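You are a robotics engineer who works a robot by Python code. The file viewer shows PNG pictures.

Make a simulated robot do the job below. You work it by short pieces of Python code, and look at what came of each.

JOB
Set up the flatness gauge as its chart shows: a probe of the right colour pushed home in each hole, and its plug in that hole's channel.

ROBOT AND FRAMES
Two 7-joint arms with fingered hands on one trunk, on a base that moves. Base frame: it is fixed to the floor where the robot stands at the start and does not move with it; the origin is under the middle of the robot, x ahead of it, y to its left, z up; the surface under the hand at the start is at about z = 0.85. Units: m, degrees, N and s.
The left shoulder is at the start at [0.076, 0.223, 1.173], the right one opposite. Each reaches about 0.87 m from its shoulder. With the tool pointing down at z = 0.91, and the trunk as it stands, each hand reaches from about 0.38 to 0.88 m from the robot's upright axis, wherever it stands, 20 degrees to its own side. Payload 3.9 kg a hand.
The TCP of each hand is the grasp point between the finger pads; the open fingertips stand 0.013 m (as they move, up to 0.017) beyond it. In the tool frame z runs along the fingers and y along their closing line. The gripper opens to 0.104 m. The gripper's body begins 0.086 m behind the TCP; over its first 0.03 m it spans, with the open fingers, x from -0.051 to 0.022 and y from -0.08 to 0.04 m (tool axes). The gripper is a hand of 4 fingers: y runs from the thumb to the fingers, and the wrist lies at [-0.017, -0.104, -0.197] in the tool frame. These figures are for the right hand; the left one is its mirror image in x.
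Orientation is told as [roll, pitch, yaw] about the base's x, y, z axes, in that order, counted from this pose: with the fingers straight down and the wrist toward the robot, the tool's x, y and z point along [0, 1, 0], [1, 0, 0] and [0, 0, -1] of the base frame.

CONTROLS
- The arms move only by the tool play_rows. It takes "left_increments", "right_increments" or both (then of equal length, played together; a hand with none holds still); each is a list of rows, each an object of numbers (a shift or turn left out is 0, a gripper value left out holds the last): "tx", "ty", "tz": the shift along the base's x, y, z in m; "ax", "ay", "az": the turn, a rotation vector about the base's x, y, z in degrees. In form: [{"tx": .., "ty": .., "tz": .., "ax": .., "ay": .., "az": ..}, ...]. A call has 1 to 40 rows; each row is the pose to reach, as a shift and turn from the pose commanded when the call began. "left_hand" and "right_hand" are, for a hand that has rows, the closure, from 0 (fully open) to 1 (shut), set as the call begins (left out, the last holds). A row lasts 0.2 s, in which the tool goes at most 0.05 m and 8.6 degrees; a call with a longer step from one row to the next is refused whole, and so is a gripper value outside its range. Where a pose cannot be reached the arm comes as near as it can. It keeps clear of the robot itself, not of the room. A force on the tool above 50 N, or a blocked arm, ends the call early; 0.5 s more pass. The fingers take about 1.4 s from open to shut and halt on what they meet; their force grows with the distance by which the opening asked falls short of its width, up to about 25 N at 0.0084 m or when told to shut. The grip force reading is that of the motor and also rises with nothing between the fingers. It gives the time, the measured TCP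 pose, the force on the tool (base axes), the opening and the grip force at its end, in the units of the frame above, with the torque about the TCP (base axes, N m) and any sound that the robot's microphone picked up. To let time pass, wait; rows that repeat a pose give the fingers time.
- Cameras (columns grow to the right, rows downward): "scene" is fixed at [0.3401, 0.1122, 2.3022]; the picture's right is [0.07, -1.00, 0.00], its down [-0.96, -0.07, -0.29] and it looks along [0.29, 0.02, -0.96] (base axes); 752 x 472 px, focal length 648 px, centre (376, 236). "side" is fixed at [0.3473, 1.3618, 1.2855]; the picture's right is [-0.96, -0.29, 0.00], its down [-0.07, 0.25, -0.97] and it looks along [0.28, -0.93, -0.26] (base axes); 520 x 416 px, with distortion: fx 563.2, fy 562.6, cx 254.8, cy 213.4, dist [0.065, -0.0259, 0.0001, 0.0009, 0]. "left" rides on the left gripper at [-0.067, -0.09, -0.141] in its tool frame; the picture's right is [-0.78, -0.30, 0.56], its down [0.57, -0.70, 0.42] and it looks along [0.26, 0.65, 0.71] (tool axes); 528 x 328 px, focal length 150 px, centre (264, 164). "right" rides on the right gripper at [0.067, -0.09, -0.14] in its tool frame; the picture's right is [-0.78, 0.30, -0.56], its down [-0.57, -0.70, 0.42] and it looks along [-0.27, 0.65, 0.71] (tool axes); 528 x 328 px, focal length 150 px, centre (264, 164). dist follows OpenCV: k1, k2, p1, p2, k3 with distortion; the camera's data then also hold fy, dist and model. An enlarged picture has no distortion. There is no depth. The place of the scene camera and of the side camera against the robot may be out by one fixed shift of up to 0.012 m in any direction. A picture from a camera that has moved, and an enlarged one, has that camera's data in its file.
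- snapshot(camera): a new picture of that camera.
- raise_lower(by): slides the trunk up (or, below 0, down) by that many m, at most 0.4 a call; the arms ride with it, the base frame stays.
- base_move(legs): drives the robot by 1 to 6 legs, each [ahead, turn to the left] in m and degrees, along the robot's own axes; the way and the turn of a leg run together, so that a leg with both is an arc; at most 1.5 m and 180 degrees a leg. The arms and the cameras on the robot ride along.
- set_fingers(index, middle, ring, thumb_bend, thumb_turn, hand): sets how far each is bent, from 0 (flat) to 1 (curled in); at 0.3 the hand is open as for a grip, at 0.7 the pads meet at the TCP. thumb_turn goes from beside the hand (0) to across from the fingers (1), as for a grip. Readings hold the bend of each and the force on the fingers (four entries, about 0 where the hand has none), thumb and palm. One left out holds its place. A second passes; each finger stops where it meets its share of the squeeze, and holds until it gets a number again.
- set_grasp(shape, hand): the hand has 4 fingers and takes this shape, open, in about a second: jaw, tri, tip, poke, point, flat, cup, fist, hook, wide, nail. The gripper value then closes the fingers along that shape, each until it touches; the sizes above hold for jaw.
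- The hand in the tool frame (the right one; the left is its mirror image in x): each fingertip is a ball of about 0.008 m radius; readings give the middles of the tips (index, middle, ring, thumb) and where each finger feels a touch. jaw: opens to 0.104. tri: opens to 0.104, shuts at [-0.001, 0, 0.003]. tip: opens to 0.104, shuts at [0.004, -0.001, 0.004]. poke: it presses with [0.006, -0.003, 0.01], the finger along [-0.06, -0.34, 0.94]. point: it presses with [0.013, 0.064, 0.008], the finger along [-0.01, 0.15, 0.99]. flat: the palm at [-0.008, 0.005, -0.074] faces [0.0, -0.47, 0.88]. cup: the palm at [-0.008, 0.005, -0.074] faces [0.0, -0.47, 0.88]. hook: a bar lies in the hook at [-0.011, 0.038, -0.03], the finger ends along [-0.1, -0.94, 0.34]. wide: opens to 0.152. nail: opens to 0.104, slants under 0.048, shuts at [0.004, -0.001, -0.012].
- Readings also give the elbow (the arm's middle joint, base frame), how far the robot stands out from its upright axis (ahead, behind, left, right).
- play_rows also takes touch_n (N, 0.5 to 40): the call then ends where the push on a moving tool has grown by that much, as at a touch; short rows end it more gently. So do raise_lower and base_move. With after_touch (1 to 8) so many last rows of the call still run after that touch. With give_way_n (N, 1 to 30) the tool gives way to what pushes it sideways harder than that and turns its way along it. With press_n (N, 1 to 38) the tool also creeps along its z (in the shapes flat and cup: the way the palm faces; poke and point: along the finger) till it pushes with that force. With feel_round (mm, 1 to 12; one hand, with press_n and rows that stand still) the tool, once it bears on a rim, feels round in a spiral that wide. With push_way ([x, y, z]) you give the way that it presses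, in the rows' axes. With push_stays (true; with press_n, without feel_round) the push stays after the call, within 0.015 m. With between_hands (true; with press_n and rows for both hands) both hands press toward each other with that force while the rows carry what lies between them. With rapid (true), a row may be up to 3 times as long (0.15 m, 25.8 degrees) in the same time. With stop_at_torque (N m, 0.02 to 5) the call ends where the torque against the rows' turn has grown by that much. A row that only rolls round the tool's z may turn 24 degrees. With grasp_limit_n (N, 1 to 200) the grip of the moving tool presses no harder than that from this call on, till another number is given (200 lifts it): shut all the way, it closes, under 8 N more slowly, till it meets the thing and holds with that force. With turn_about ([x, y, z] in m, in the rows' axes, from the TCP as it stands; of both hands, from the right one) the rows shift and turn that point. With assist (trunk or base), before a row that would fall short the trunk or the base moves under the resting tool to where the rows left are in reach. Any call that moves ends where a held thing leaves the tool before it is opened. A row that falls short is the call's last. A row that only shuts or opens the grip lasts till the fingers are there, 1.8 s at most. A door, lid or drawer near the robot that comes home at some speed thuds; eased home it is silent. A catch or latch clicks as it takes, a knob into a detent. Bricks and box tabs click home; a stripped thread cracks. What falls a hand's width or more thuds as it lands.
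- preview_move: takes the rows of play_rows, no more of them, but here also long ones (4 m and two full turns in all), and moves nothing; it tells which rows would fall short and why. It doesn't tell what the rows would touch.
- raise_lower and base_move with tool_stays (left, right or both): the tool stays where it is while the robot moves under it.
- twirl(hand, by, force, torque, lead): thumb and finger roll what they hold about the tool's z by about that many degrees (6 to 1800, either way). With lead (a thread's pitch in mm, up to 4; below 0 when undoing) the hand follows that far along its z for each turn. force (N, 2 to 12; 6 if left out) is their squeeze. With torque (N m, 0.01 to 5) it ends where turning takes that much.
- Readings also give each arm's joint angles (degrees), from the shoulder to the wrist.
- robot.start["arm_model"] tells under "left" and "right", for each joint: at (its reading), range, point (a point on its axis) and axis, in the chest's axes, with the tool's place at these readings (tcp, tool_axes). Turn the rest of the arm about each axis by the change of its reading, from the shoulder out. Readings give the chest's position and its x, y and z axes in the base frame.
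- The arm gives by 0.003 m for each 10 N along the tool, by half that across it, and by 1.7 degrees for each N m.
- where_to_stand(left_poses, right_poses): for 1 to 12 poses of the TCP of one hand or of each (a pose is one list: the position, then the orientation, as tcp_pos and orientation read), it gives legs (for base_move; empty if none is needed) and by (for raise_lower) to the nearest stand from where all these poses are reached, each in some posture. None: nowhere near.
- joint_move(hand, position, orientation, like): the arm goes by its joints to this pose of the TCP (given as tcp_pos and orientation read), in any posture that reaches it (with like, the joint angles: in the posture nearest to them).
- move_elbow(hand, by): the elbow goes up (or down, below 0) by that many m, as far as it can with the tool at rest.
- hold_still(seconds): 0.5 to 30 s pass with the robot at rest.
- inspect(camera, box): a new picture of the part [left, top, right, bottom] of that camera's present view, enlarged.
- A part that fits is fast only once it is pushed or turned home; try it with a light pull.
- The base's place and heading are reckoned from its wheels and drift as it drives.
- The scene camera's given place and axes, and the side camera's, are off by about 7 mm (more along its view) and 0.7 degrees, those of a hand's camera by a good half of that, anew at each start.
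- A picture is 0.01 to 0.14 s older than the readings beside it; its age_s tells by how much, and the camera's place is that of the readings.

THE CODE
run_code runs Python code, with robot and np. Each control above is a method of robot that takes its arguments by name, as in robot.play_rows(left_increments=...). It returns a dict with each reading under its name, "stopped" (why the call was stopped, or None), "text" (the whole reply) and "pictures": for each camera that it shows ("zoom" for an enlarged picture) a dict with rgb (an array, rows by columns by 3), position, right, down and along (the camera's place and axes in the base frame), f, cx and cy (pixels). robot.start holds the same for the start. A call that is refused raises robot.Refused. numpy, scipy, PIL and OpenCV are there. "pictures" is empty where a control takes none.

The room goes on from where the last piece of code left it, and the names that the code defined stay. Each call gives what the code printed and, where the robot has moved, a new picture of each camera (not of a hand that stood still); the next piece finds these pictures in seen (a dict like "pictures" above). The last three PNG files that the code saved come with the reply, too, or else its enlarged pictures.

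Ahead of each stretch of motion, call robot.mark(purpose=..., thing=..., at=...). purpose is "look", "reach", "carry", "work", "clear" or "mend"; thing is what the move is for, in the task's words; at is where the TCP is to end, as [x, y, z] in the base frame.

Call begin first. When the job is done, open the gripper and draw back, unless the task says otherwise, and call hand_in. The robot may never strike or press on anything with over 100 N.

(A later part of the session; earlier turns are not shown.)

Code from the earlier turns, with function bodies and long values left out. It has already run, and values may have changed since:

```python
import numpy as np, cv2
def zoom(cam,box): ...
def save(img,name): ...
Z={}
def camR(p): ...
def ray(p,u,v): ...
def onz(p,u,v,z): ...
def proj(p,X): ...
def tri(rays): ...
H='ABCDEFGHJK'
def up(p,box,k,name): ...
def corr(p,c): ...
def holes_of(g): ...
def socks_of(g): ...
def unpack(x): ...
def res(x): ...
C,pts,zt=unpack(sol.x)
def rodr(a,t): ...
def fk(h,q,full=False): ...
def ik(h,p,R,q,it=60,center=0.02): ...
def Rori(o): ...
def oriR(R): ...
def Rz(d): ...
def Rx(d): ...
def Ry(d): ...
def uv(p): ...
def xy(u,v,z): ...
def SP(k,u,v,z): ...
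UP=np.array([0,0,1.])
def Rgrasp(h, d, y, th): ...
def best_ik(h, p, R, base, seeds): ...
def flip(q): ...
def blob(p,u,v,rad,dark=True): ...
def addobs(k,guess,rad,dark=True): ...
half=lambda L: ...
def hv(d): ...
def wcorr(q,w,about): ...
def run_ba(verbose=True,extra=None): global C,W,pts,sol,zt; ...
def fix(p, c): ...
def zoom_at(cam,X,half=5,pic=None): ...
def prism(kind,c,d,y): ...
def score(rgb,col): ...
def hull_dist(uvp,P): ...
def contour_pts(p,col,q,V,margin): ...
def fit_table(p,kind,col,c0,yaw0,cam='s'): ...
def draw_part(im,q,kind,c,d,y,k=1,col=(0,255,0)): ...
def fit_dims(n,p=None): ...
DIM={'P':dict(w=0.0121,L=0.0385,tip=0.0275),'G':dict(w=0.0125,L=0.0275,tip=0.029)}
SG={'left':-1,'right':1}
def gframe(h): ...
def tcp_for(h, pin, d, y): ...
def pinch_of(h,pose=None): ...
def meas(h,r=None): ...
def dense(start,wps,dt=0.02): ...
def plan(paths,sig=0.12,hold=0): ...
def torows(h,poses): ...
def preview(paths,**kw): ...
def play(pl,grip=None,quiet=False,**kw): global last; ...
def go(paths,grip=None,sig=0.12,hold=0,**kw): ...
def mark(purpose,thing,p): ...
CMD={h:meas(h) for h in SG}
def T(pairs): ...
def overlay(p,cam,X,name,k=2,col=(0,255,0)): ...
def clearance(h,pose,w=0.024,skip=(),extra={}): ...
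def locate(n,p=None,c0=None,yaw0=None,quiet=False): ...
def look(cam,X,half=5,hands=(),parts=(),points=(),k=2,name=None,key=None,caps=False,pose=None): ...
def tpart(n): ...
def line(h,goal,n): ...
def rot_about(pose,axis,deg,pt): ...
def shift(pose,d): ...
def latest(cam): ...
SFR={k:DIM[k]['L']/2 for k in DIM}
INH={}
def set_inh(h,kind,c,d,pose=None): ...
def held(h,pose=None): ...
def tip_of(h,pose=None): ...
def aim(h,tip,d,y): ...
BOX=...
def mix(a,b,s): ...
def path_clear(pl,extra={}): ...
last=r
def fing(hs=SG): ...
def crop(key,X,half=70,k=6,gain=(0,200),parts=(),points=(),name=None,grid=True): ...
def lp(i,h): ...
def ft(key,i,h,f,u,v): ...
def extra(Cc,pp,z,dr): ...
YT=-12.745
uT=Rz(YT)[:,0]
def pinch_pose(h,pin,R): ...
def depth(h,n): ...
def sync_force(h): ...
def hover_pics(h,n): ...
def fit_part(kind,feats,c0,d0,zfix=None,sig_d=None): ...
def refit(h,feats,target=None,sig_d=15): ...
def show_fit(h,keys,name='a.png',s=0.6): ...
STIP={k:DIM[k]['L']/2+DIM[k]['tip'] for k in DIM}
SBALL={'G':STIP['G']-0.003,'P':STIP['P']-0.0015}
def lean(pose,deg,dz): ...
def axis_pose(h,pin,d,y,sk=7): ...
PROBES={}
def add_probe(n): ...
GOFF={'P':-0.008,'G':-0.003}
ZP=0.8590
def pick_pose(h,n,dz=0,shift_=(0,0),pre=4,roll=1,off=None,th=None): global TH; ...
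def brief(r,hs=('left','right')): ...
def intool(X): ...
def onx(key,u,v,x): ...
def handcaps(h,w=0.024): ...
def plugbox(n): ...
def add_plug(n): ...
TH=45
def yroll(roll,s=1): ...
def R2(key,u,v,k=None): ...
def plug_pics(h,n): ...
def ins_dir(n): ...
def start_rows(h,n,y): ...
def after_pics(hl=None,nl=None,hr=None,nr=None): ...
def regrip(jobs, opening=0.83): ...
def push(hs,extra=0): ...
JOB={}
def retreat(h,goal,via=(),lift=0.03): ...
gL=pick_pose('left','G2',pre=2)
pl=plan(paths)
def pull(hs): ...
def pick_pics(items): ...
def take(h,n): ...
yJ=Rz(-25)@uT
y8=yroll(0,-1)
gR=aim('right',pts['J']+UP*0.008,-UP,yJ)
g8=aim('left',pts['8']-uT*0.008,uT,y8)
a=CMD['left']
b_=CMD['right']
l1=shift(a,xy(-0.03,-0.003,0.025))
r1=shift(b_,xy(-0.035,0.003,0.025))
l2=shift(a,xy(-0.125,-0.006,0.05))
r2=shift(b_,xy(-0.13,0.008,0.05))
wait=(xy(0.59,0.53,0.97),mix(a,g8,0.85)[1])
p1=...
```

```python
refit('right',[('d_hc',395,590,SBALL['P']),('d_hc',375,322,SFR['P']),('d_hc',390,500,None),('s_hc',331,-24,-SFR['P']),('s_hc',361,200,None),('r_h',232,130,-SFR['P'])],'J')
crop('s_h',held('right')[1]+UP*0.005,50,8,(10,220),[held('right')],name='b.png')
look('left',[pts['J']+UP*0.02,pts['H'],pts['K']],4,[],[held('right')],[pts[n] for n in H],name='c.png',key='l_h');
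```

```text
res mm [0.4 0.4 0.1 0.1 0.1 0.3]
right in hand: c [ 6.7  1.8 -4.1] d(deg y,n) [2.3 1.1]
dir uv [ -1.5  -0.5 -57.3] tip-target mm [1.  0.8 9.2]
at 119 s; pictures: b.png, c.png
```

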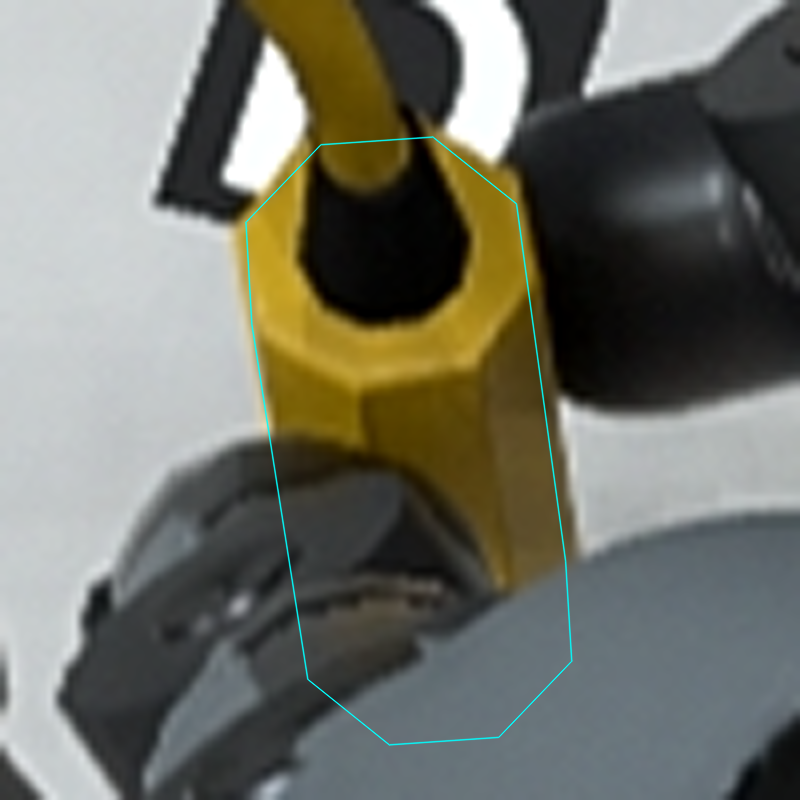

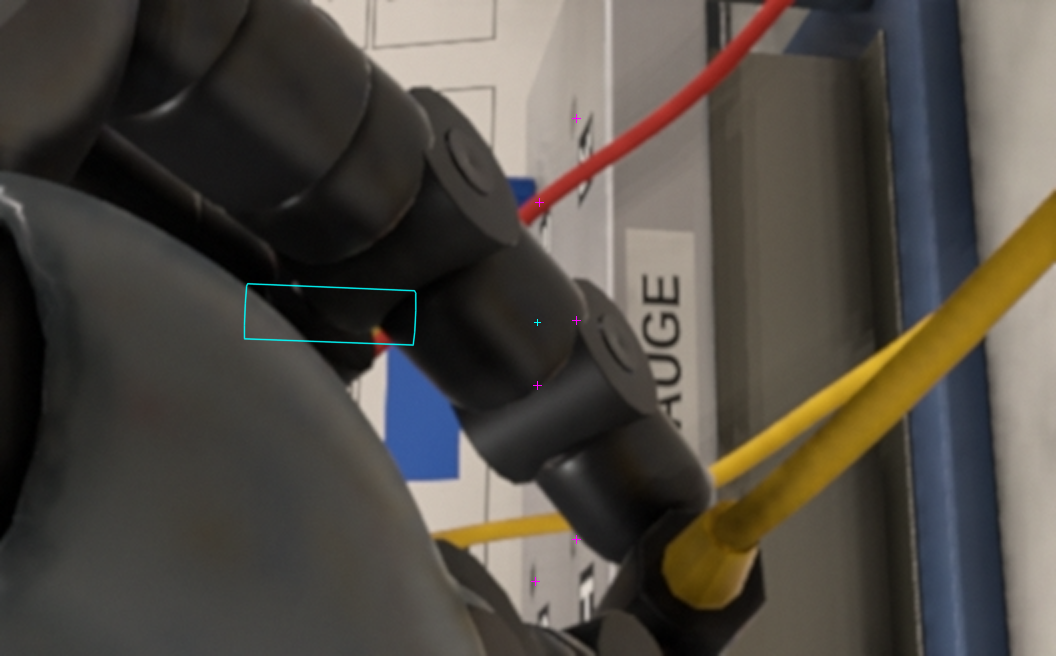

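```python
pl={'right':start_rows('right','J',yJ)}
mark('work','yellow probe into hole J',pl['right'][-1][0])
r=play(pl,touch_n=4); fing(['right'])
after_pics('right','J')
```

```text
t 121.7 | stop: - | []
  right pinch [0.8079 0.4287 0.9705] err [0.1 2.7 1.4] 0.5° F [-0.4 -1.1  0.7] w 0.0086 ff [7.  0.  0.  6.9] q [ 59   4 -62  59  13 -58 131]
right [[0.008, 0.0111, 0.0041], [-0.0007, -0.0107, 0.0032]] touch [[0.0073, 0.0057, 0.0051], None, None, [0.0032, -0.0066, 0.0038]] [7.0, 0.0, 0.0, 0.0, 6.9, 0.1] [0.68, 1.0, 1.0, 0.68, 1.0]
at 122 s; pictures: scene, right, side, a.png
```

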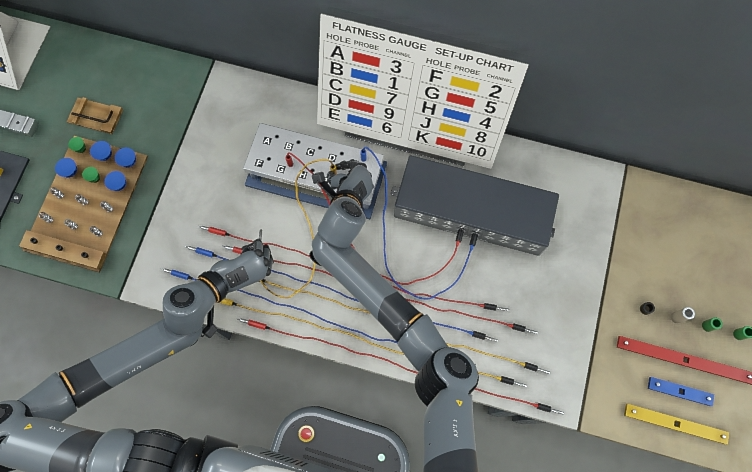

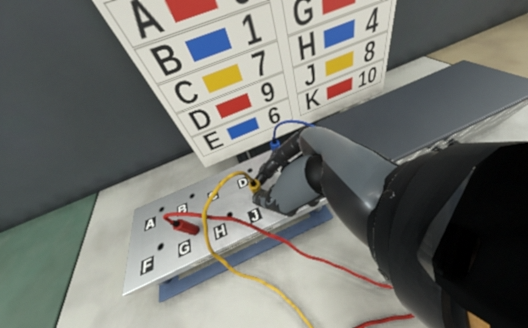

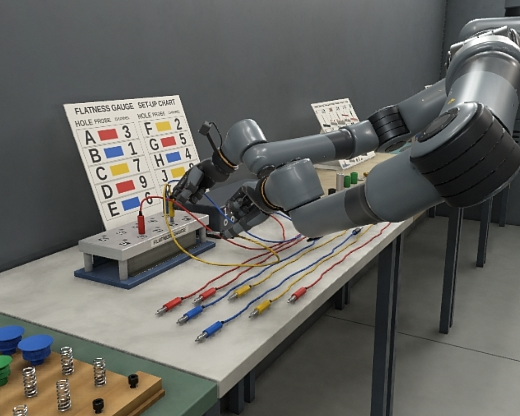

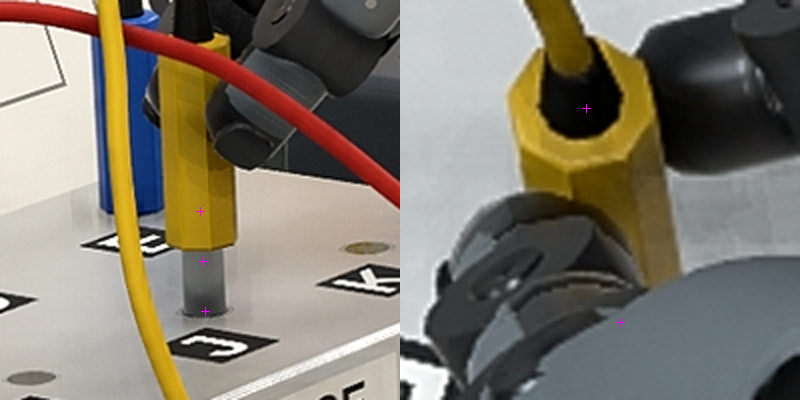

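```python
import inspect as _ins
names=[n for n,v in list(globals().items()) if callable(v) and getattr(v,'__module__',None)==globals().get('__name__') and hasattr(v,'__code__')]
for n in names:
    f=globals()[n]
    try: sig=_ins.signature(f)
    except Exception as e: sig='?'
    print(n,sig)
print(uv(CMD['left'][0]),uv(CMD['right'][0]))
print(JOB.keys() if 'JOB' in globals() else None)
print(PROBES if len(str(PROBES))<1500 else len(PROBES))
```

```text
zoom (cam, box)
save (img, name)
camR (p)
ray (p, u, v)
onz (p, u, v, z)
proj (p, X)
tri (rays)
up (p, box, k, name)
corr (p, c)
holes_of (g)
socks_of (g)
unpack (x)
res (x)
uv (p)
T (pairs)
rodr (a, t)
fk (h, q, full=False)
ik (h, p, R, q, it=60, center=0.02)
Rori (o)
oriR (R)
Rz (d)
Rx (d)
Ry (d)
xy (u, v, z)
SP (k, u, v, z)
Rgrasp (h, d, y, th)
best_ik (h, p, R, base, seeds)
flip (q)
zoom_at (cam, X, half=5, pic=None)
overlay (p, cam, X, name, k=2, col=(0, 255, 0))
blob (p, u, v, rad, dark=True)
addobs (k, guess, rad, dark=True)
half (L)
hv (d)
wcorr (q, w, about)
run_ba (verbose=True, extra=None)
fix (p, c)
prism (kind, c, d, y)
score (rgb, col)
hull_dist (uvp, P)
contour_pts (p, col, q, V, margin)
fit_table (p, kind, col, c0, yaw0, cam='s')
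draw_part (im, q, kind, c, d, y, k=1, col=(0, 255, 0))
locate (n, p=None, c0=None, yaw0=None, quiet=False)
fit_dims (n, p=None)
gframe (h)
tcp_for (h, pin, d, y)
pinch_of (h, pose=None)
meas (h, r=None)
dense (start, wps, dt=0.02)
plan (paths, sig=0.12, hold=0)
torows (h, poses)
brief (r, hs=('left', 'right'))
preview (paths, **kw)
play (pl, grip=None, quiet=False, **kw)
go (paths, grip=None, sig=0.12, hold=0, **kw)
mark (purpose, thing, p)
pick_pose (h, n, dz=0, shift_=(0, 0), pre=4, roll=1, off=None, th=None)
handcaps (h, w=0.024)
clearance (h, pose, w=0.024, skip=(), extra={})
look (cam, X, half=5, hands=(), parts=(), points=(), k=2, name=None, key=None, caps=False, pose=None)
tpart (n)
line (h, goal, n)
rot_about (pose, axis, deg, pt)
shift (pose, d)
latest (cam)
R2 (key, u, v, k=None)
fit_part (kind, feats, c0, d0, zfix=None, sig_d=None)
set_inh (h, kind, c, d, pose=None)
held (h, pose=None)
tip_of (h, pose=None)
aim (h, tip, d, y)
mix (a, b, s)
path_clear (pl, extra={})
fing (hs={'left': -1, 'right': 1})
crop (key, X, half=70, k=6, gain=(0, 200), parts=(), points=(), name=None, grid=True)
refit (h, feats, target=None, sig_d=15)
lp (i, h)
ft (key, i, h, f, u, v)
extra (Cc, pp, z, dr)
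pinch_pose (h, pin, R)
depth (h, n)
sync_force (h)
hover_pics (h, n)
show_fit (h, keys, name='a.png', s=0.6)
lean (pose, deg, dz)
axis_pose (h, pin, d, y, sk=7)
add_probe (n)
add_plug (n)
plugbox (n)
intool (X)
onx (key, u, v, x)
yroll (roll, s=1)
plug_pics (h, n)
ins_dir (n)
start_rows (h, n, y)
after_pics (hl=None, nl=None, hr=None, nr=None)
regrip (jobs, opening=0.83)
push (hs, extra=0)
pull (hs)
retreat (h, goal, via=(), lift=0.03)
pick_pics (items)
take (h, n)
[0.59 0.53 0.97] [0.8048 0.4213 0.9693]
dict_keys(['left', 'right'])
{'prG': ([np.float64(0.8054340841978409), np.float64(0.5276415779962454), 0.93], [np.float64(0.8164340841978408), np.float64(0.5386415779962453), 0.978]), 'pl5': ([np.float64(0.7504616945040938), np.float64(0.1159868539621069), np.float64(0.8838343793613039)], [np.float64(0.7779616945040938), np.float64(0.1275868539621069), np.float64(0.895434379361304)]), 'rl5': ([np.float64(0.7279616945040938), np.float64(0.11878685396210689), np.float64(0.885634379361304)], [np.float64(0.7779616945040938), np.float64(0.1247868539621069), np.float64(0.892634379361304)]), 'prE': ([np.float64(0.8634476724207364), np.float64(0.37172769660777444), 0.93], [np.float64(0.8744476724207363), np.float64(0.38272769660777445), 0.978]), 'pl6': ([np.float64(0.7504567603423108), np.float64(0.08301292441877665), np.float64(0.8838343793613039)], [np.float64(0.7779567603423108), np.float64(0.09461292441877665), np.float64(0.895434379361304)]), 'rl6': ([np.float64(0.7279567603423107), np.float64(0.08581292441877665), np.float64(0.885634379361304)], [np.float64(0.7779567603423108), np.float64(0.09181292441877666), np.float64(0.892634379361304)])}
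at 122 s; pictures: none, as the robot has not moved
```

```python
print(BOX); print(GOFF,ZP,TH,SG,SBALL,SFR,STIP,DIM)
after_pics('right','J')
```

```text
{'plate': ([np.float64(0.773), np.float64(0.336), np.float64(0.906)], [np.float64(0.891), np.float64(0.636), np.float64(0.9305)]), 'gbase': ([np.float64(0.758), np.float64(0.326), np.float64(0.84)], [np.float64(0.903), np.float64(0.641), np.float64(0.86)]), 'under': ([np.float64(0.775), np.float64(0.341), np.float64(0.85)], [np.float64(0.888), np.float64(0.633), np.float64(0.909)]), 'box': ([np.float64(0.7777), np.float64(-0.065), np.float64(0.84)], [np.float64(0.916), np.float64(0.281), np.float64(0.933)]), 'table': ([np.float64(0.426), np.float64(-0.299), np.float64(0.7)], [np.float64(1.056), np.float64(0.901), np.float64(0.8495)]), 'chart': ([np.float64(0.933), np.float64(0.091), np.float64(0.9)], [np.float64(1.046), np.float64(0.511), np.float64(0.999)])}
{'P': -0.008, 'G': -0.003} 0.859 45 {'left': -1, 'right': 1} {'G': 0.03975, 'P': 0.04675} {'P': 0.01925, 'G': 0.01375} {'P': 0.04825, 'G': 0.04275} {'P': {'w': 0.0121, 'L': 0.0385, 'tip': 0.029}, 'G': {'w': 0.0125, 'L': 0.0275, 'tip': 0.029}}
at 122 s; pictures: a.png
```

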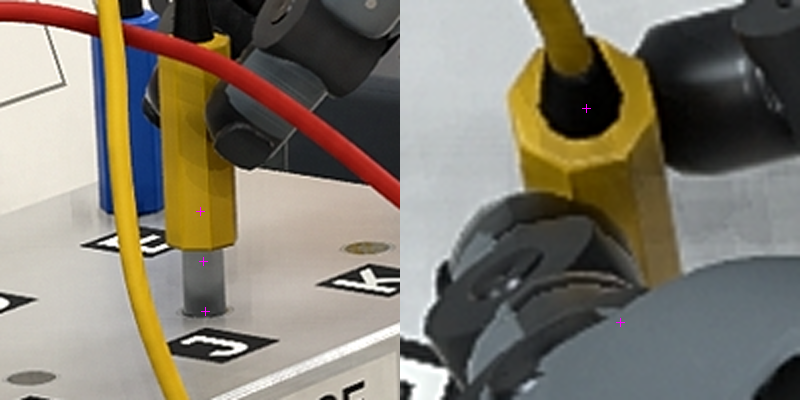

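```python
mark('work','yellow probe into hole J',CMD['right'][0]-UP*0.01)
r=regrip({'right':('J',yJ,xy(0,0.0005,0))}); fing({'right':1}); print(JOB['right'])
after_pics('right','J')
```

```text
t 125.3 | stop: - | []
  right pinch [0.8118 0.4301 0.9728] err [0.8 0.4 1.6] 0.4° F [ 0.  -0.2  0.7] w 0.0115 ff [6.7 0.  0.  7. ] q [ 61   2 -60  56  20 -59 127]
right [[0.0086, 0.0123, 0.0045], [-0.0012, -0.0115, 0.0029]] touch [[0.0057, 0.0057, 0.0037], None, None, [0.0024, -0.0075, 0.0036]] [6.7, 0.0, 0.0, 0.0, 7.0, 0.0] [0.67, 0.99, 1.0, 0.66, 1.0]
{'n': 'J', 'd': array([-0., -0., -1.]), 'gap': np.float64(0.012999999999999987), 'kind': 'P'}
at 125 s; pictures: scene, right, side, a.png
```

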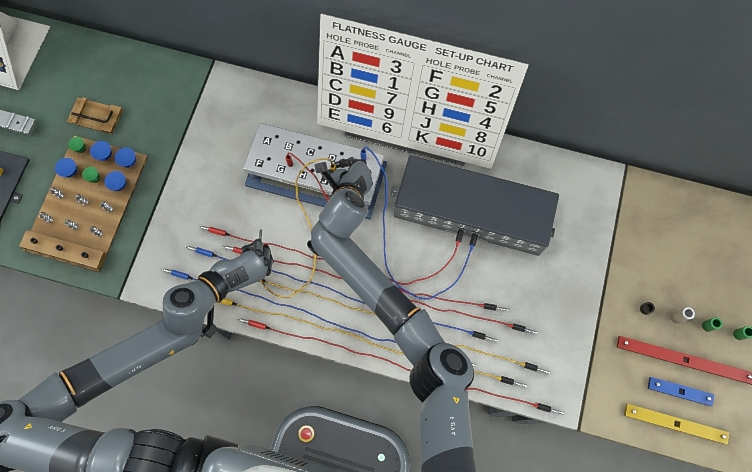

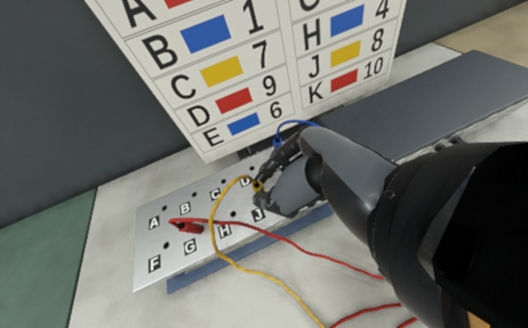

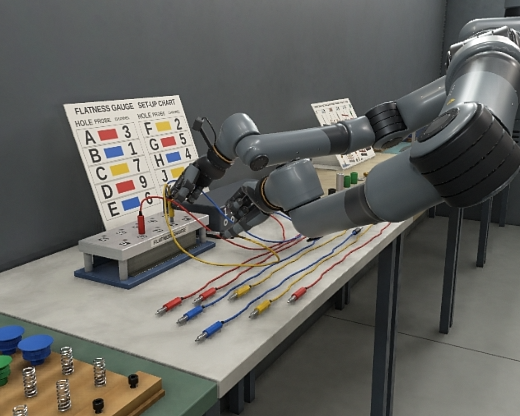

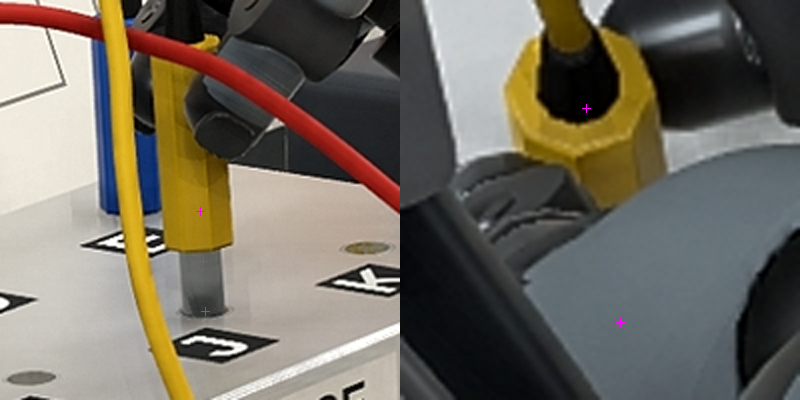

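```python
r=push(['right']); fing({'right':1}); after_pics('right','J')
```

```text
t 127.9 | stop: - | ['heard: snap']
  right pinch [0.8107 0.4301 0.9576] err [-0.2  0.5  6.9] 0.3° F [-1.3 -1.9  9.6] w 0.0105 ff [15.4  0.   0.1 16. ] q [ 60   1 -60  54  19 -56 127]
right [[0.0083, 0.0099, 0.0035], [-0.0012, -0.0115, 0.0029]] touch [[0.0057, 0.0057, 0.0036], None, None, [0.0024, -0.0071, 0.0032]] [15.4, 0.0, 0.1, 0.0, 16.0, 0.0] [0.69, 1.0, 1.0, 0.66, 1.0]
at 128 s; pictures: scene, right, side, a.png
```

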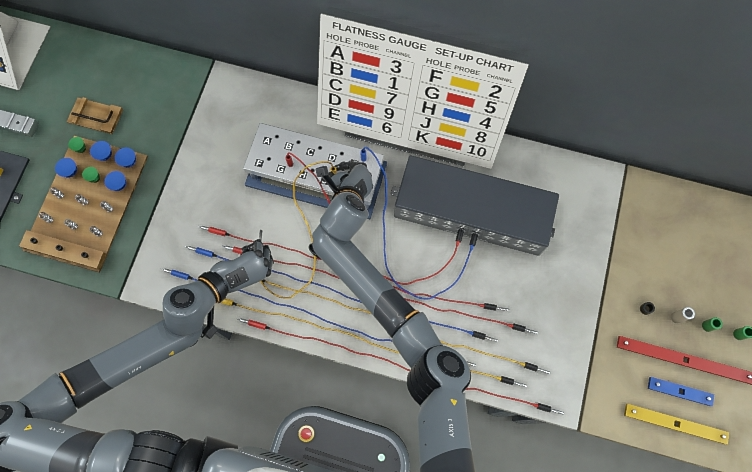

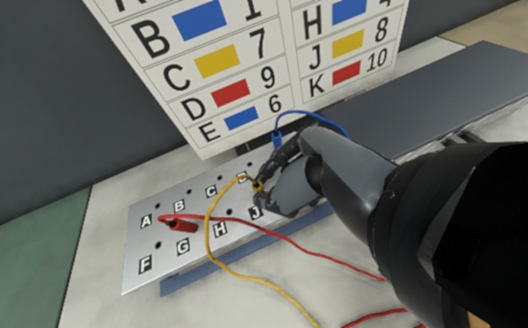

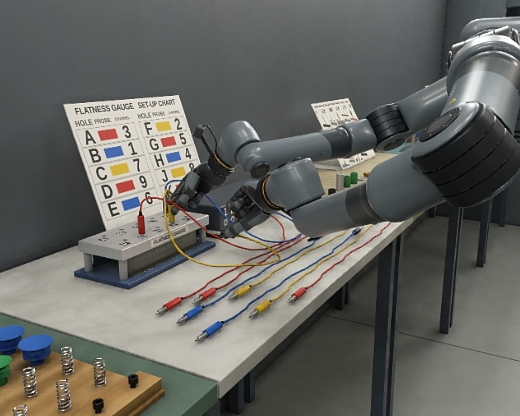

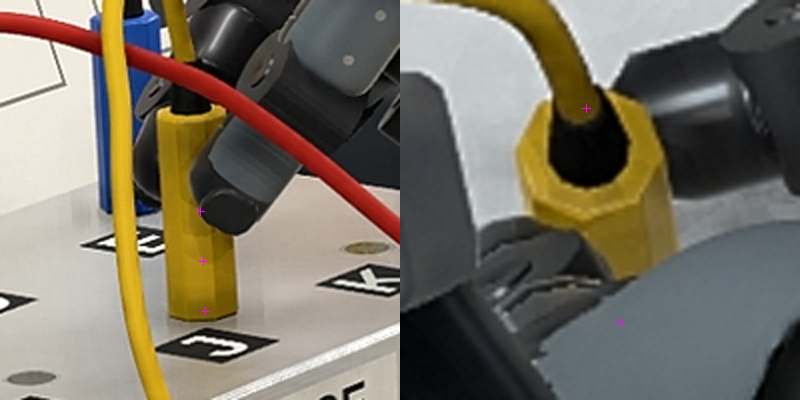

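```python
r=pull(['right']); add_probe('J'); after_pics('right','J')
print(JOB['right'])
ims=[locate(n) for n in ('P3','G3','P4','G4')]; save(np.vstack([np.hstack(ims[:2]),np.hstack(ims[2:])]),'b.png')
```

```text
t 129.1 | stop: - | []
  right pinch [0.812  0.4294 0.9613] err [ 1.  -0.3 -2.9] 0.7° F [-3.3 -2.4 -3.8] w 0.0088 ff [12.2  0.1  0.  13.9] q [ 60   2 -60  54  19 -58 127]
{'n': 'J', 'd': array([-0., -0., -1.]), 'gap': np.float64(0.012999999999999987), 'kind': 'P', 'over': np.float64(0.0075), 'pulled': np.float64(0.006)}
P3 uv [0.6328 0.6642 0.8561] rel yaw 90.1 res 0.25
G3 uv [0.6319 0.0148 0.8563] rel yaw -84.1 res 0.27
P4 uv [0.6027 0.5942 0.8561] rel yaw 269.9 res 0.19
G4 uv [ 0.6032 -0.0568  0.8563] rel yaw -90.0 res 0.30
at 129 s; pictures: scene, right, side, a.png, b.png
```

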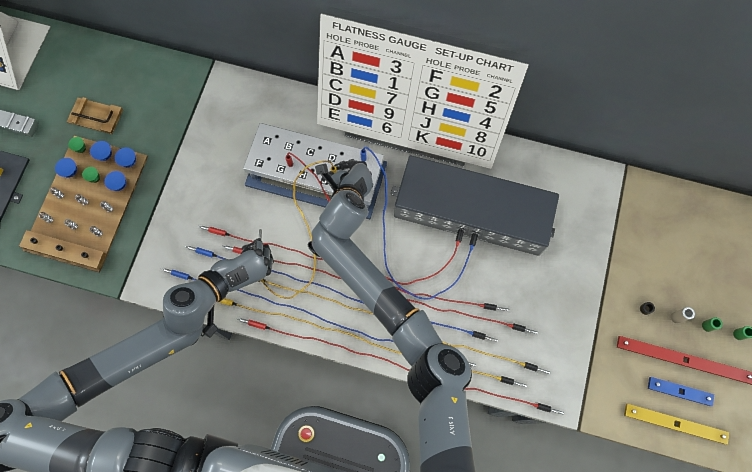

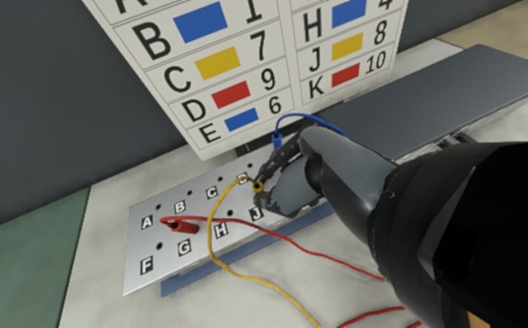

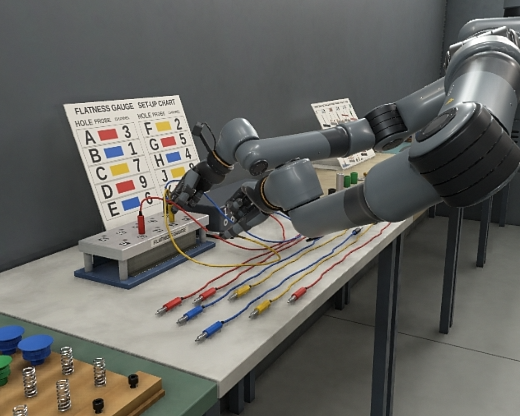

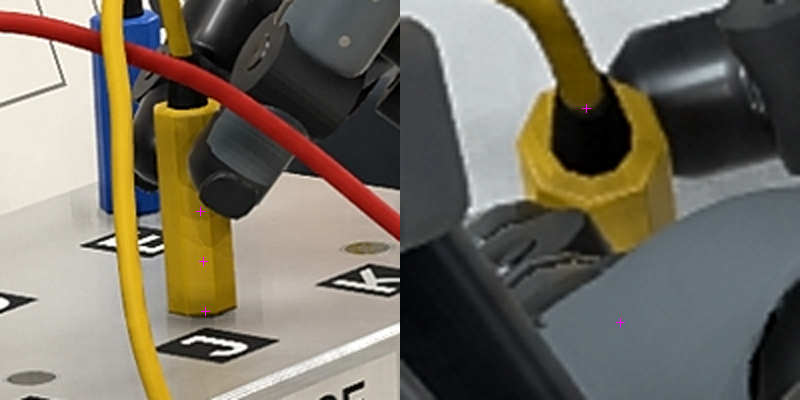

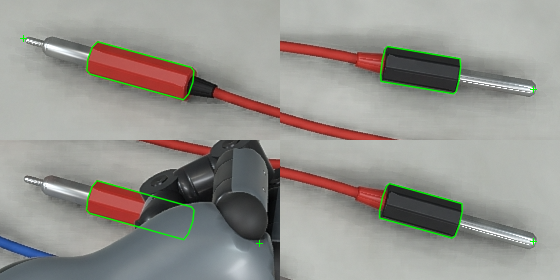

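```python
y8=yroll(0,-1); g8=aim('left',pts['8']-uT*0.008,uT,y8)
gR3=pick_pose('right','G3',pre=2)
for nm,(p,R) in (('g8',g8),('gR3',gR3),('L',CMD['left']),('R',CMD['right'])):
    s=-1 if nm in('g8','L') else 1
    print(nm,uv(p),'wrist',uv(p+R@np.array([-0.017*s,-0.104,-0.197])),'cam',uv(p+R@np.array([0.067*s,-0.09,-0.14])))
print(uv(np.array(last['left_elbow'])),uv(np.array(last['right_elbow'])))
save(look('scene',[xy(0.68,0.3,0.9)],2.2,k=1),'a.png')
```

```text
g8 [0.724  0.0236 0.8978] wrist [0.5711 0.1292 1.0218] cam [0.56   0.0898 0.9279]
gR3 [0.631  0.018  0.8645] wrist [0.5086 0.1562 0.9903] cam [0.5446 0.1721 0.8957]
L [0.59 0.53 0.97] wrist [0.4171 0.5973 1.0945] cam [0.4152 0.5565 1.0005]
R [0.808  0.425  0.9645] wrist [0.6685 0.3534 1.1236] cam [0.7445 0.4216 1.1322]
[0.1327 0.7706 1.1859] [0.422  0.1085 1.1337]
at 129 s; pictures: a.png
```

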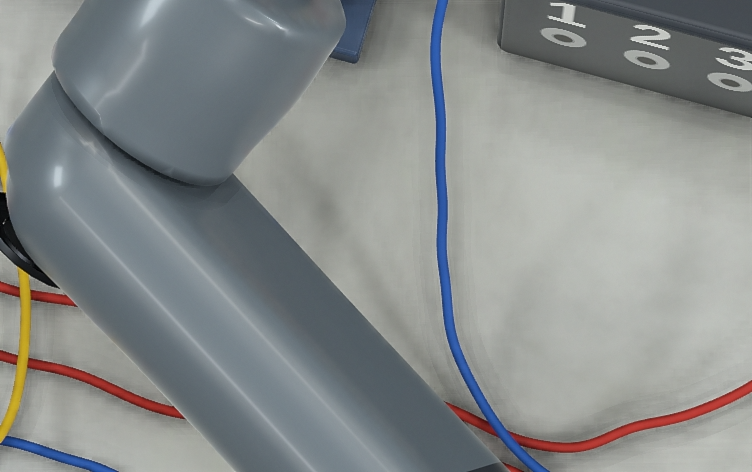

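```python
def arm_track(h,poses):
    c=np.array(last['chest position']); Rb=np.array(last['chest axes']).T
    q=np.radians(last[h+'_joint angles']); out=[]
    for p,R in poses:
        q,e,m=ik(h,Rb.T@(p-c),Rb.T@R,q,it=25); _,_,P,_=fk(h,q,True)
        out.append((np.vstack([c+P[[1,3,5]]@Rb.T,p]),e,m,np.degrees(q)))
    return out
def arm_gap(pl):
    n=len(next(iter(pl.values()))); tr={h:arm_track(h,pl.get(h,[CMD[h]]*n)) for h in SG}
    S=lambda P:np.vstack([P[i]+np.linspace(0,1,12)[:,None]*(P[i+1]-P[i]) for i in (1,2)])
    g=[np.linalg.norm(S(a[0])[:,None]-S(b[0])[None],axis=2).min() for a,b in zip(tr['left'],tr['right'])]
    print('axis gap between arms min %.3f at row %d'%(min(g),np.argmin(g)),{h:'err %.4f margin %.0f'%(max(t[1] for t in tr[h]),min(t[2] for t in tr[h])) for h in SG})
    return tr
print(uv(arm_track('right',[CMD['right']])[0][0][1]))
wR=shift(gR3,xy(0.0,-0.25,0.09))
a=shift(CMD['right'],-UP*0.003)
_,d,y=pinch_of('right',a); nrm=np.cross(d,y); print('nrm',uv(nrm))
o1=shift(a,nrm*0.018+UP*0.028)
m=mix(o1,wR,0.35); m=(np.r_[m[0][:2],1.05],m[1])
pR=[a+(0.006,),o1+(0.08,),m+(0.22,45),wR+(0.22,45)]
L0=CMD['left']; 
m1=mix(L0,g8,0.55); m1=(xy(0.62,0.27,1.0),m1[1])
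pL=[shift(L0,UP*0.005)+(0.004,),m1+(0.17,),shift(g8,xy(-0.04,0.02,0.045))+(0.15,),shift(g8,-uT*0.015+UP*0.002)+(0.08,),g8+(0.03,)]
paths={'left':pL,'right':pR}; pl=plan(paths); path_clear(pl,PROBES); tr=arm_gap(pl); print(preview(paths))
print([np.round(uv(p),3) for p,R in pl['right'][::3]])
```

```text
[0.4233 0.1054 1.134 ]
nrm [-0.4226 -0.9063  0.    ]
left 31 rows; least clearance {'tip-box': (8, '', 29)}
right 31 rows; least clearance {'prJ': (0, 'itip', 0), 'plate': (19, 'mr', 3)}
axis gap between arms min 0.110 at row 21 {'left': 'err 0.0000 margin 14', 'right': 'err 0.0000 margin 25'}
every row is in reach
left fingertips at the last pose, as now bent (base frame): [[0.709, -0.149, 0.89], [0.681, -0.124, 0.941], [0.689, -0.117, 0.959], [0.714, -0.126, 0.892]]
right fingertips at the last pose, as now bent (base frame): [[0.577, -0.366, 0.95], [0.563, -0.33, 1.003], [0.555, -0.337, 1.02], [0.553, -0.364, 0.953]]
[array([0.808, 0.425, 0.964]), array([0.808, 0.425, 0.962]), array([0.802, 0.413, 0.982]), array([0.784, 0.346, 1.006]), array([0.761, 0.259, 1.03 ]), array([0.738, 0.172, 1.046]), array([0.715, 0.084, 1.027]), array([ 0.691, -0.004,  1.007]), array([ 0.668, -0.092,  0.987]), array([ 0.645, -0.18 ,  0.966]), array([ 0.631, -0.232,  0.954])]
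at 129 s; pictures: scene, side
```

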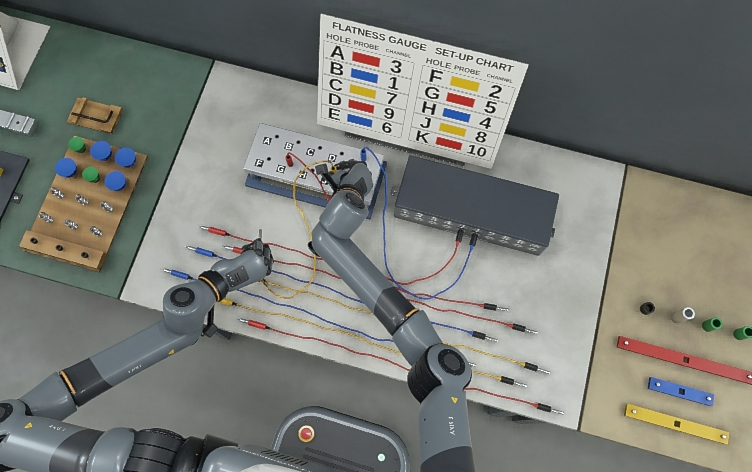

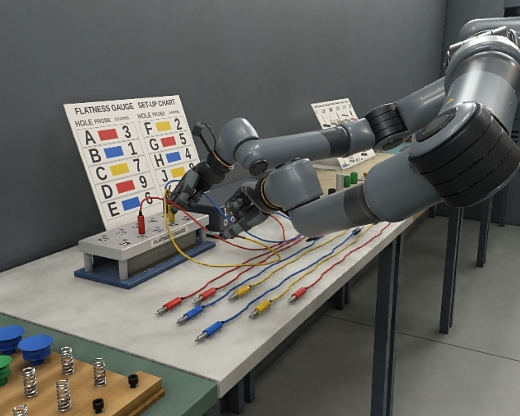

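```python
wR=shift(gR3,xy(0.0,-0.26,0.09))
o1=shift(a,nrm*0.02+UP*0.035)
m=mix(o1,wR,0.25); m=(xy(0.735,0.27,1.06),m[1])
pR=[a+(0.006,),o1+(0.09,),m+(0.22,45),shift(wR,xy(0,0.01,0.003))+(0.23,45),wR+(0.008,)]
pL=[shift(L0,UP*0.008)+(0.005,),m1+(0.17,),shift(g8,xy(-0.04,0.02,0.045))+(0.15,),shift(g8,-uT*0.015+UP*0.002)+(0.08,),g8+(0.03,)]
paths={'left':pL,'right':pR}; pl=plan(paths); path_clear(pl,PROBES); tr=arm_gap(pl)
print([np.round(uv(p),3) for p,R in pl['right'][::3]]);print([np.round(uv(p),3) for p,R in pl['left'][::3]])
print(np.round([uv(x) for x in tr['left'][-1][0]],3),np.round([uv(x) for x in tr['right'][-1][0]],3))
```

```text
left 33 rows; least clearance {'tip-box': (8, '', 31)}
right 33 rows; least clearance {'prJ': (0, 'itip', 0), 'plate': (20, 'mr', 2)}
axis gap between arms min 0.216 at row 2 {'left': 'err 0.0000 margin 14', 'right': 'err 0.0000 margin 24'}
[array([0.808, 0.425, 0.964]), array([0.808, 0.424, 0.964]), array([0.795, 0.398, 0.999]), array([0.752, 0.307, 1.043]), array([0.72 , 0.2  , 1.046]), array([0.697, 0.084, 1.022]), array([ 0.673, -0.031,  0.999]), array([ 0.649, -0.146,  0.975]), array([ 0.631, -0.232,  0.957]), array([ 0.631, -0.237,  0.956]), array([ 0.631, -0.241,  0.955])]
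[array([0.59, 0.53, 0.97]), array([0.59 , 0.53 , 0.973]), array([0.59 , 0.53 , 0.976]), array([0.592, 0.511, 0.98 ]), array([0.603, 0.415, 0.988]), array([0.615, 0.316, 0.996]), array([0.632, 0.227, 0.989]), array([0.656, 0.144, 0.968]), array([0.679, 0.062, 0.947]), array([0.701, 0.03 , 0.914]), array([0.719, 0.024, 0.898])]
[[0.186 0.491 1.28 ]
 [0.411 0.423 1.108]
 [0.571 0.129 1.021]
 [0.724 0.024 0.898]] [[ 0.17   0.048  1.273]
 [ 0.233 -0.234  1.247]
 [ 0.508 -0.104  1.08 ]
 [ 0.631 -0.242  0.954]]
at 129 s; pictures: none, as the robot has not moved
```

```python
mark('carry','plug of the yellow probe J to channel 8',g8[0])
r=play(pl,{'right':0.81}); fing({'left':-1})
plug_pics('left','8')
im=look('left',[pinch_of('left')[0]],15,[],[held('left',meas('left'))],points=[pts['8']],key='l_k',k=1,name='c.png'); Z['l_k']['k']=1
```

```text
t 138.1 | stop: stopped in row 33 (left hand): the held thing left the tool; the commanded  | []
  left pinch [0.7242 0.022  0.8907] err [0. 0. 0.] 0.0° F [-0.4 -1.4 -0.6] w 0.0 ff [0.1 0.  0.1 0.1] q [ 53  -2 -76  51 -19 -26  34]
  right pinch [ 0.6322 -0.2415  0.9496] err [0. 0. 0.] 0.0° F [-0.6  0.4 -0.9] w 0.021 ff [0. 0. 0. 0.] q [ 29  87 -68 109  -3 -65  72]
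left [[-0.0072, 0.0048, 0.0052], [0.0001, -0.0077, 0.0034]] touch None [0.1, 0.0, 0.1, 0.0, 0.1, 0.0] [0.69, 0.93, 0.95, 0.7, 1.0]
at 138 s; pictures: scene, right, left, side, a.png, b.png, c.png
```

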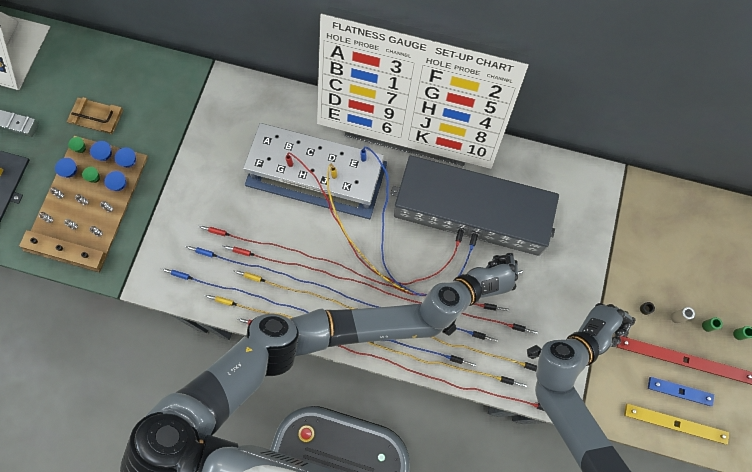

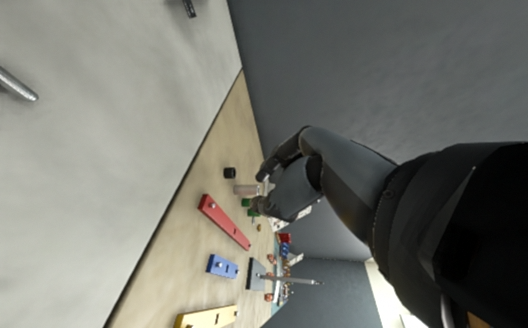

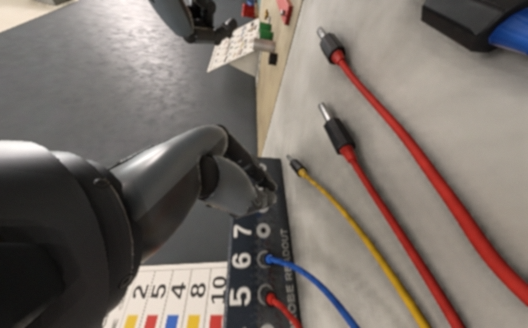

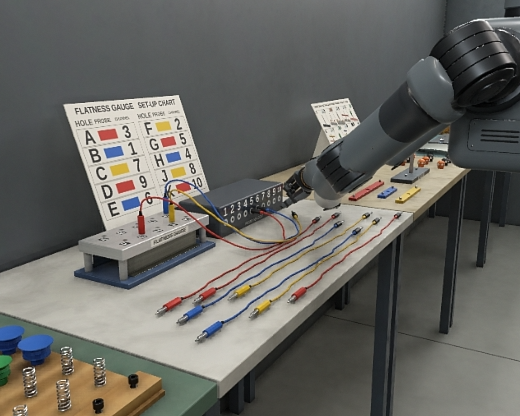

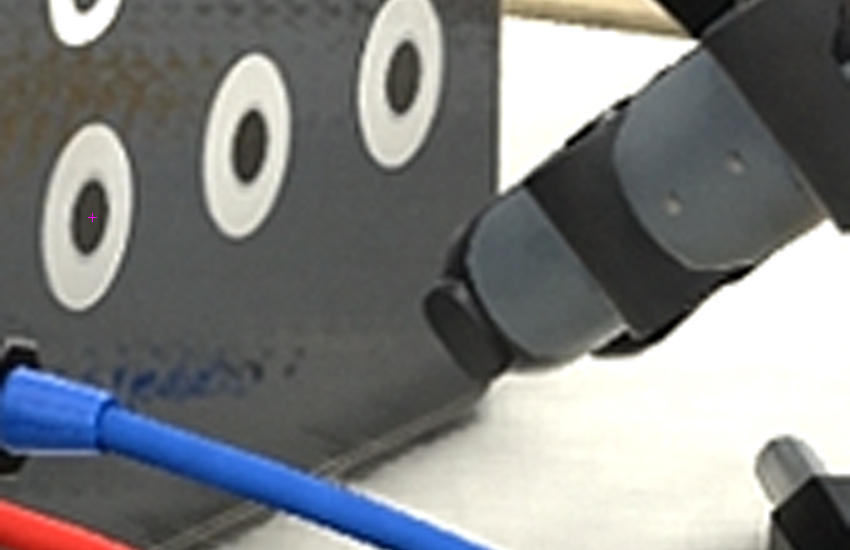

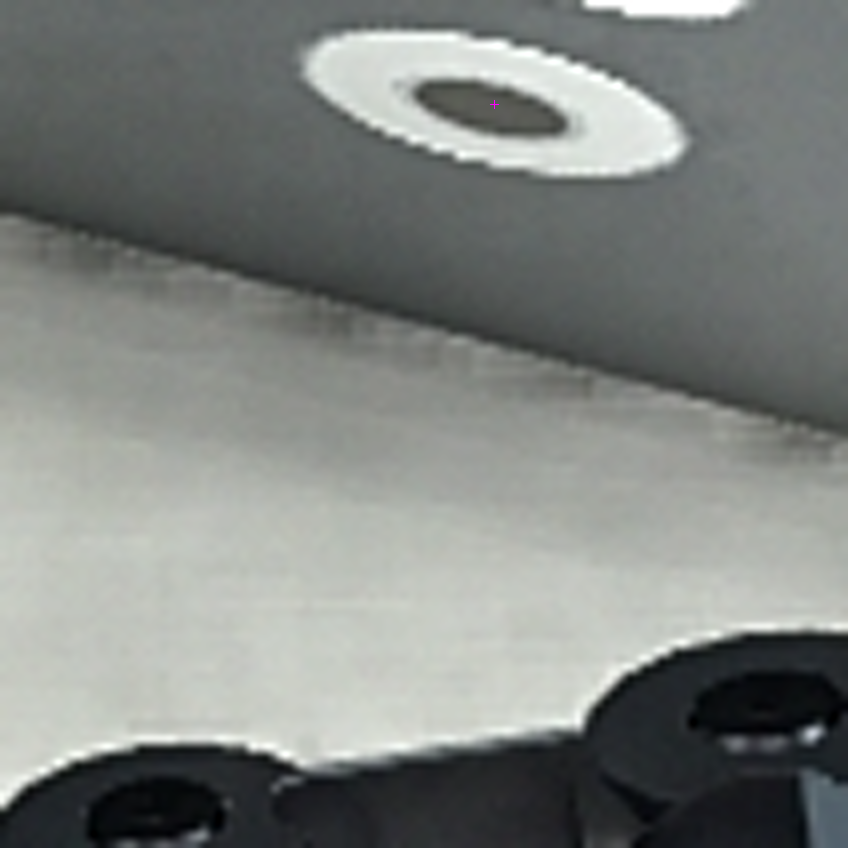

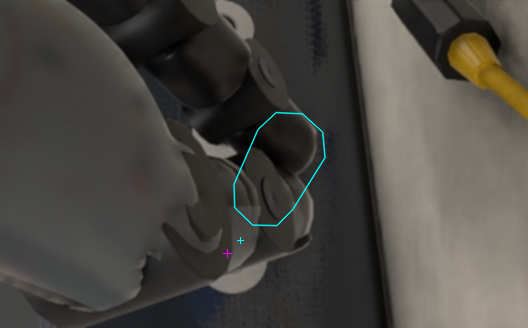

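```python
INH.pop('left')
save(look('side',[xy(0.69,0.05,0.87)],5,k=2),'b.png')
gL=pick_pose('left','P3',pre=2); hL=shift(gL,UP*0.03)
L0=CMD['left']; u1=shift(L0,xy(-0.03,0.0,0.06))
m=mix(u1,hL,0.5); m=(xy(0.60,0.33,1.01),m[1])
paths={'left':[u1+(0.12,),m+(0.22,45),shift(hL,UP*0.03)+(0.22,45),hL+(0.1,)]}
pl=plan(paths); path_clear(pl,PROBES); arm_gap(pl)
mark('mend','left hand clear of the slipped plug, on to the next red probe',hL[0])
r=play(pl,{'left':0.80}); fing({'left':-1})
save(look('scene',[xy(0.68,0.15,0.87)],2.2,k=1),'a.png')
```

```text
left 22 rows; least clearance {}
axis gap between arms min 0.222 at row 3 {'left': 'err 0.0000 margin 22', 'right': 'err 0.0000 margin 35'}
t 143.0 | stop: - | []
  left pinch [0.6343 0.657  0.8889] err [ 1.5  0.7 -0.1] 0.1° F [-0.6 -0.3  0. ] w 0.0215 ff [0.1 0.  0.  0. ] q [ 14  54 -49 103 -18 -86  58]
left [[-0.0079, 0.0174, 0.004], [-0.0005, -0.0193, 0.0035]] touch None [0.1, 0.0, 0.0, 0.0, 0.0, 0.1] [0.63, 0.93, 0.95, 0.62, 1.0]
at 143 s; pictures: scene, left, side, b.png, a.png
```

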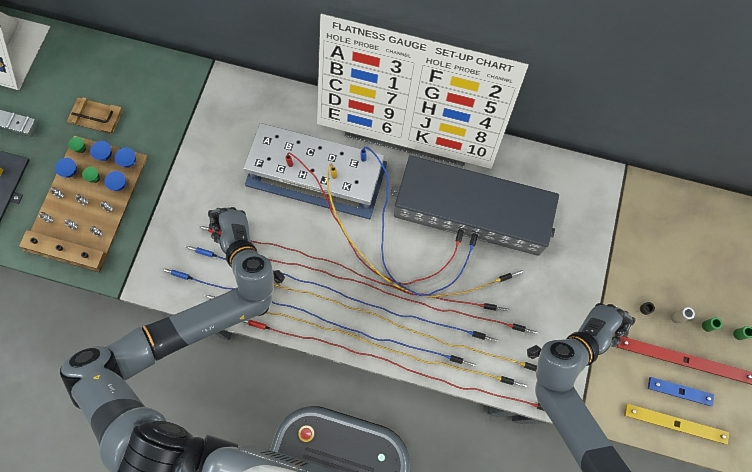

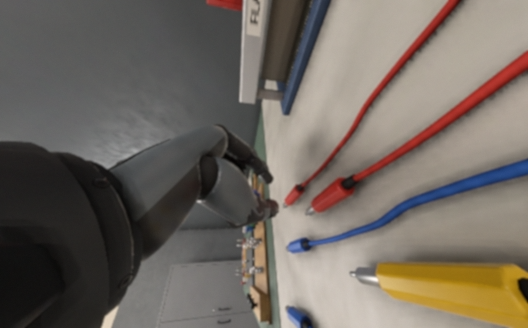

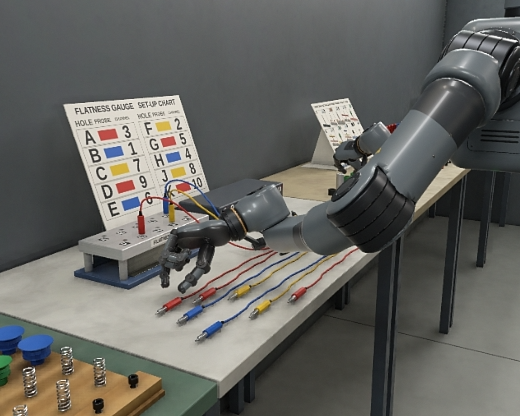

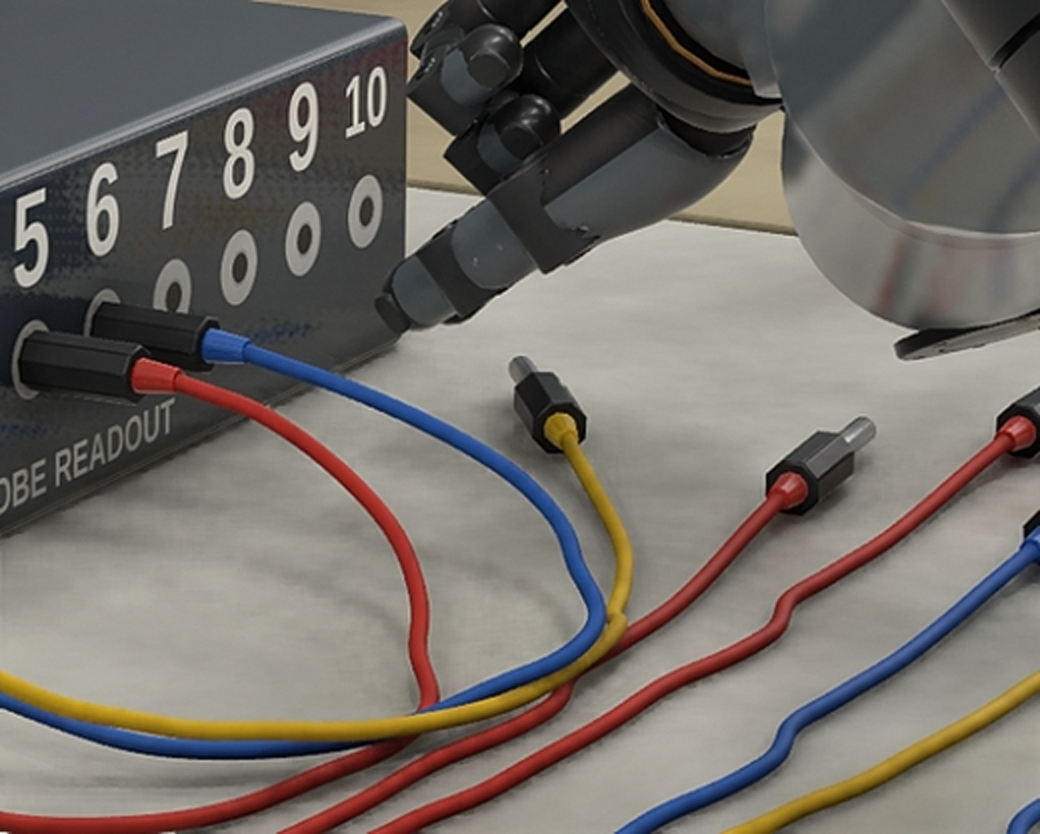

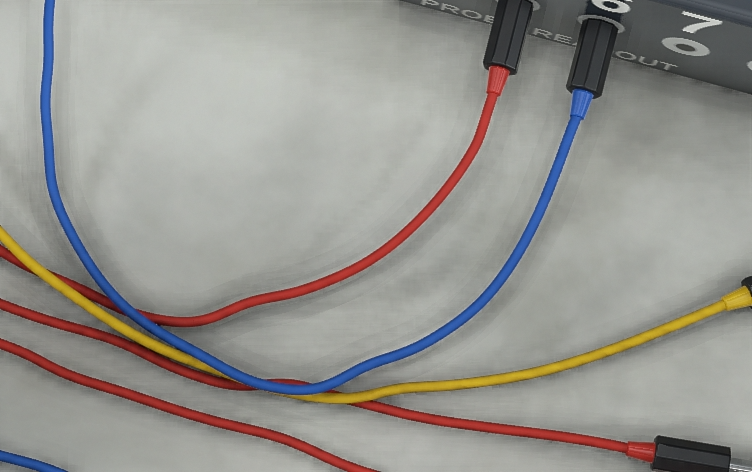

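```python
q=fix(seen['scene'],'s'); c0=onz(q,505,277,0.8563); print(uv(c0))
im=locate('G2',c0=c0,yaw0=YT-55); im2=locate('G3'); save(np.hstack([im,im2]),'a.png')
gR=pick_pose('right','G2',pre=2); print(uv(gR[0]),clearance('right',gR,0.021,extra=PROBES))
p,R=gR; print('wrist',uv(p+R@np.array([-0.017,-0.104,-0.197])),'cam',uv(p+R@np.array([0.067,-0.09,-0.14])))
paths={'right':[shift(gR,xy(-0.005,-0.02,0.05))+(0.2,),shift(gR,UP*0.025)+(0.12,),shift(gR,UP*0.012)+(0.08,),gR+(0.03,)]}
pl=plan(paths); path_clear(pl,PROBES); arm_gap(pl)
```

```text
[ 0.708  -0.0025  0.8563]
G2 uv [ 0.7076 -0.0036  0.8563] rel yaw -54.4 res 0.18
G3 uv [0.6319 0.0149 0.8563] rel yaw -83.9 res 0.47
[ 0.7052 -0.0014  0.8645] {'table': (11, 'tip_ip')}
wrist [0.5305 0.0582 0.9903] cam [0.5539 0.0899 0.8957]
right 13 rows; least clearance {'table': (10, 'idip', 12)}
axis gap between arms min 0.448 at row 9 {'left': 'err 0.0000 margin 29', 'right': 'err 0.0000 margin 34'}
at 143 s; pictures: a.png
```

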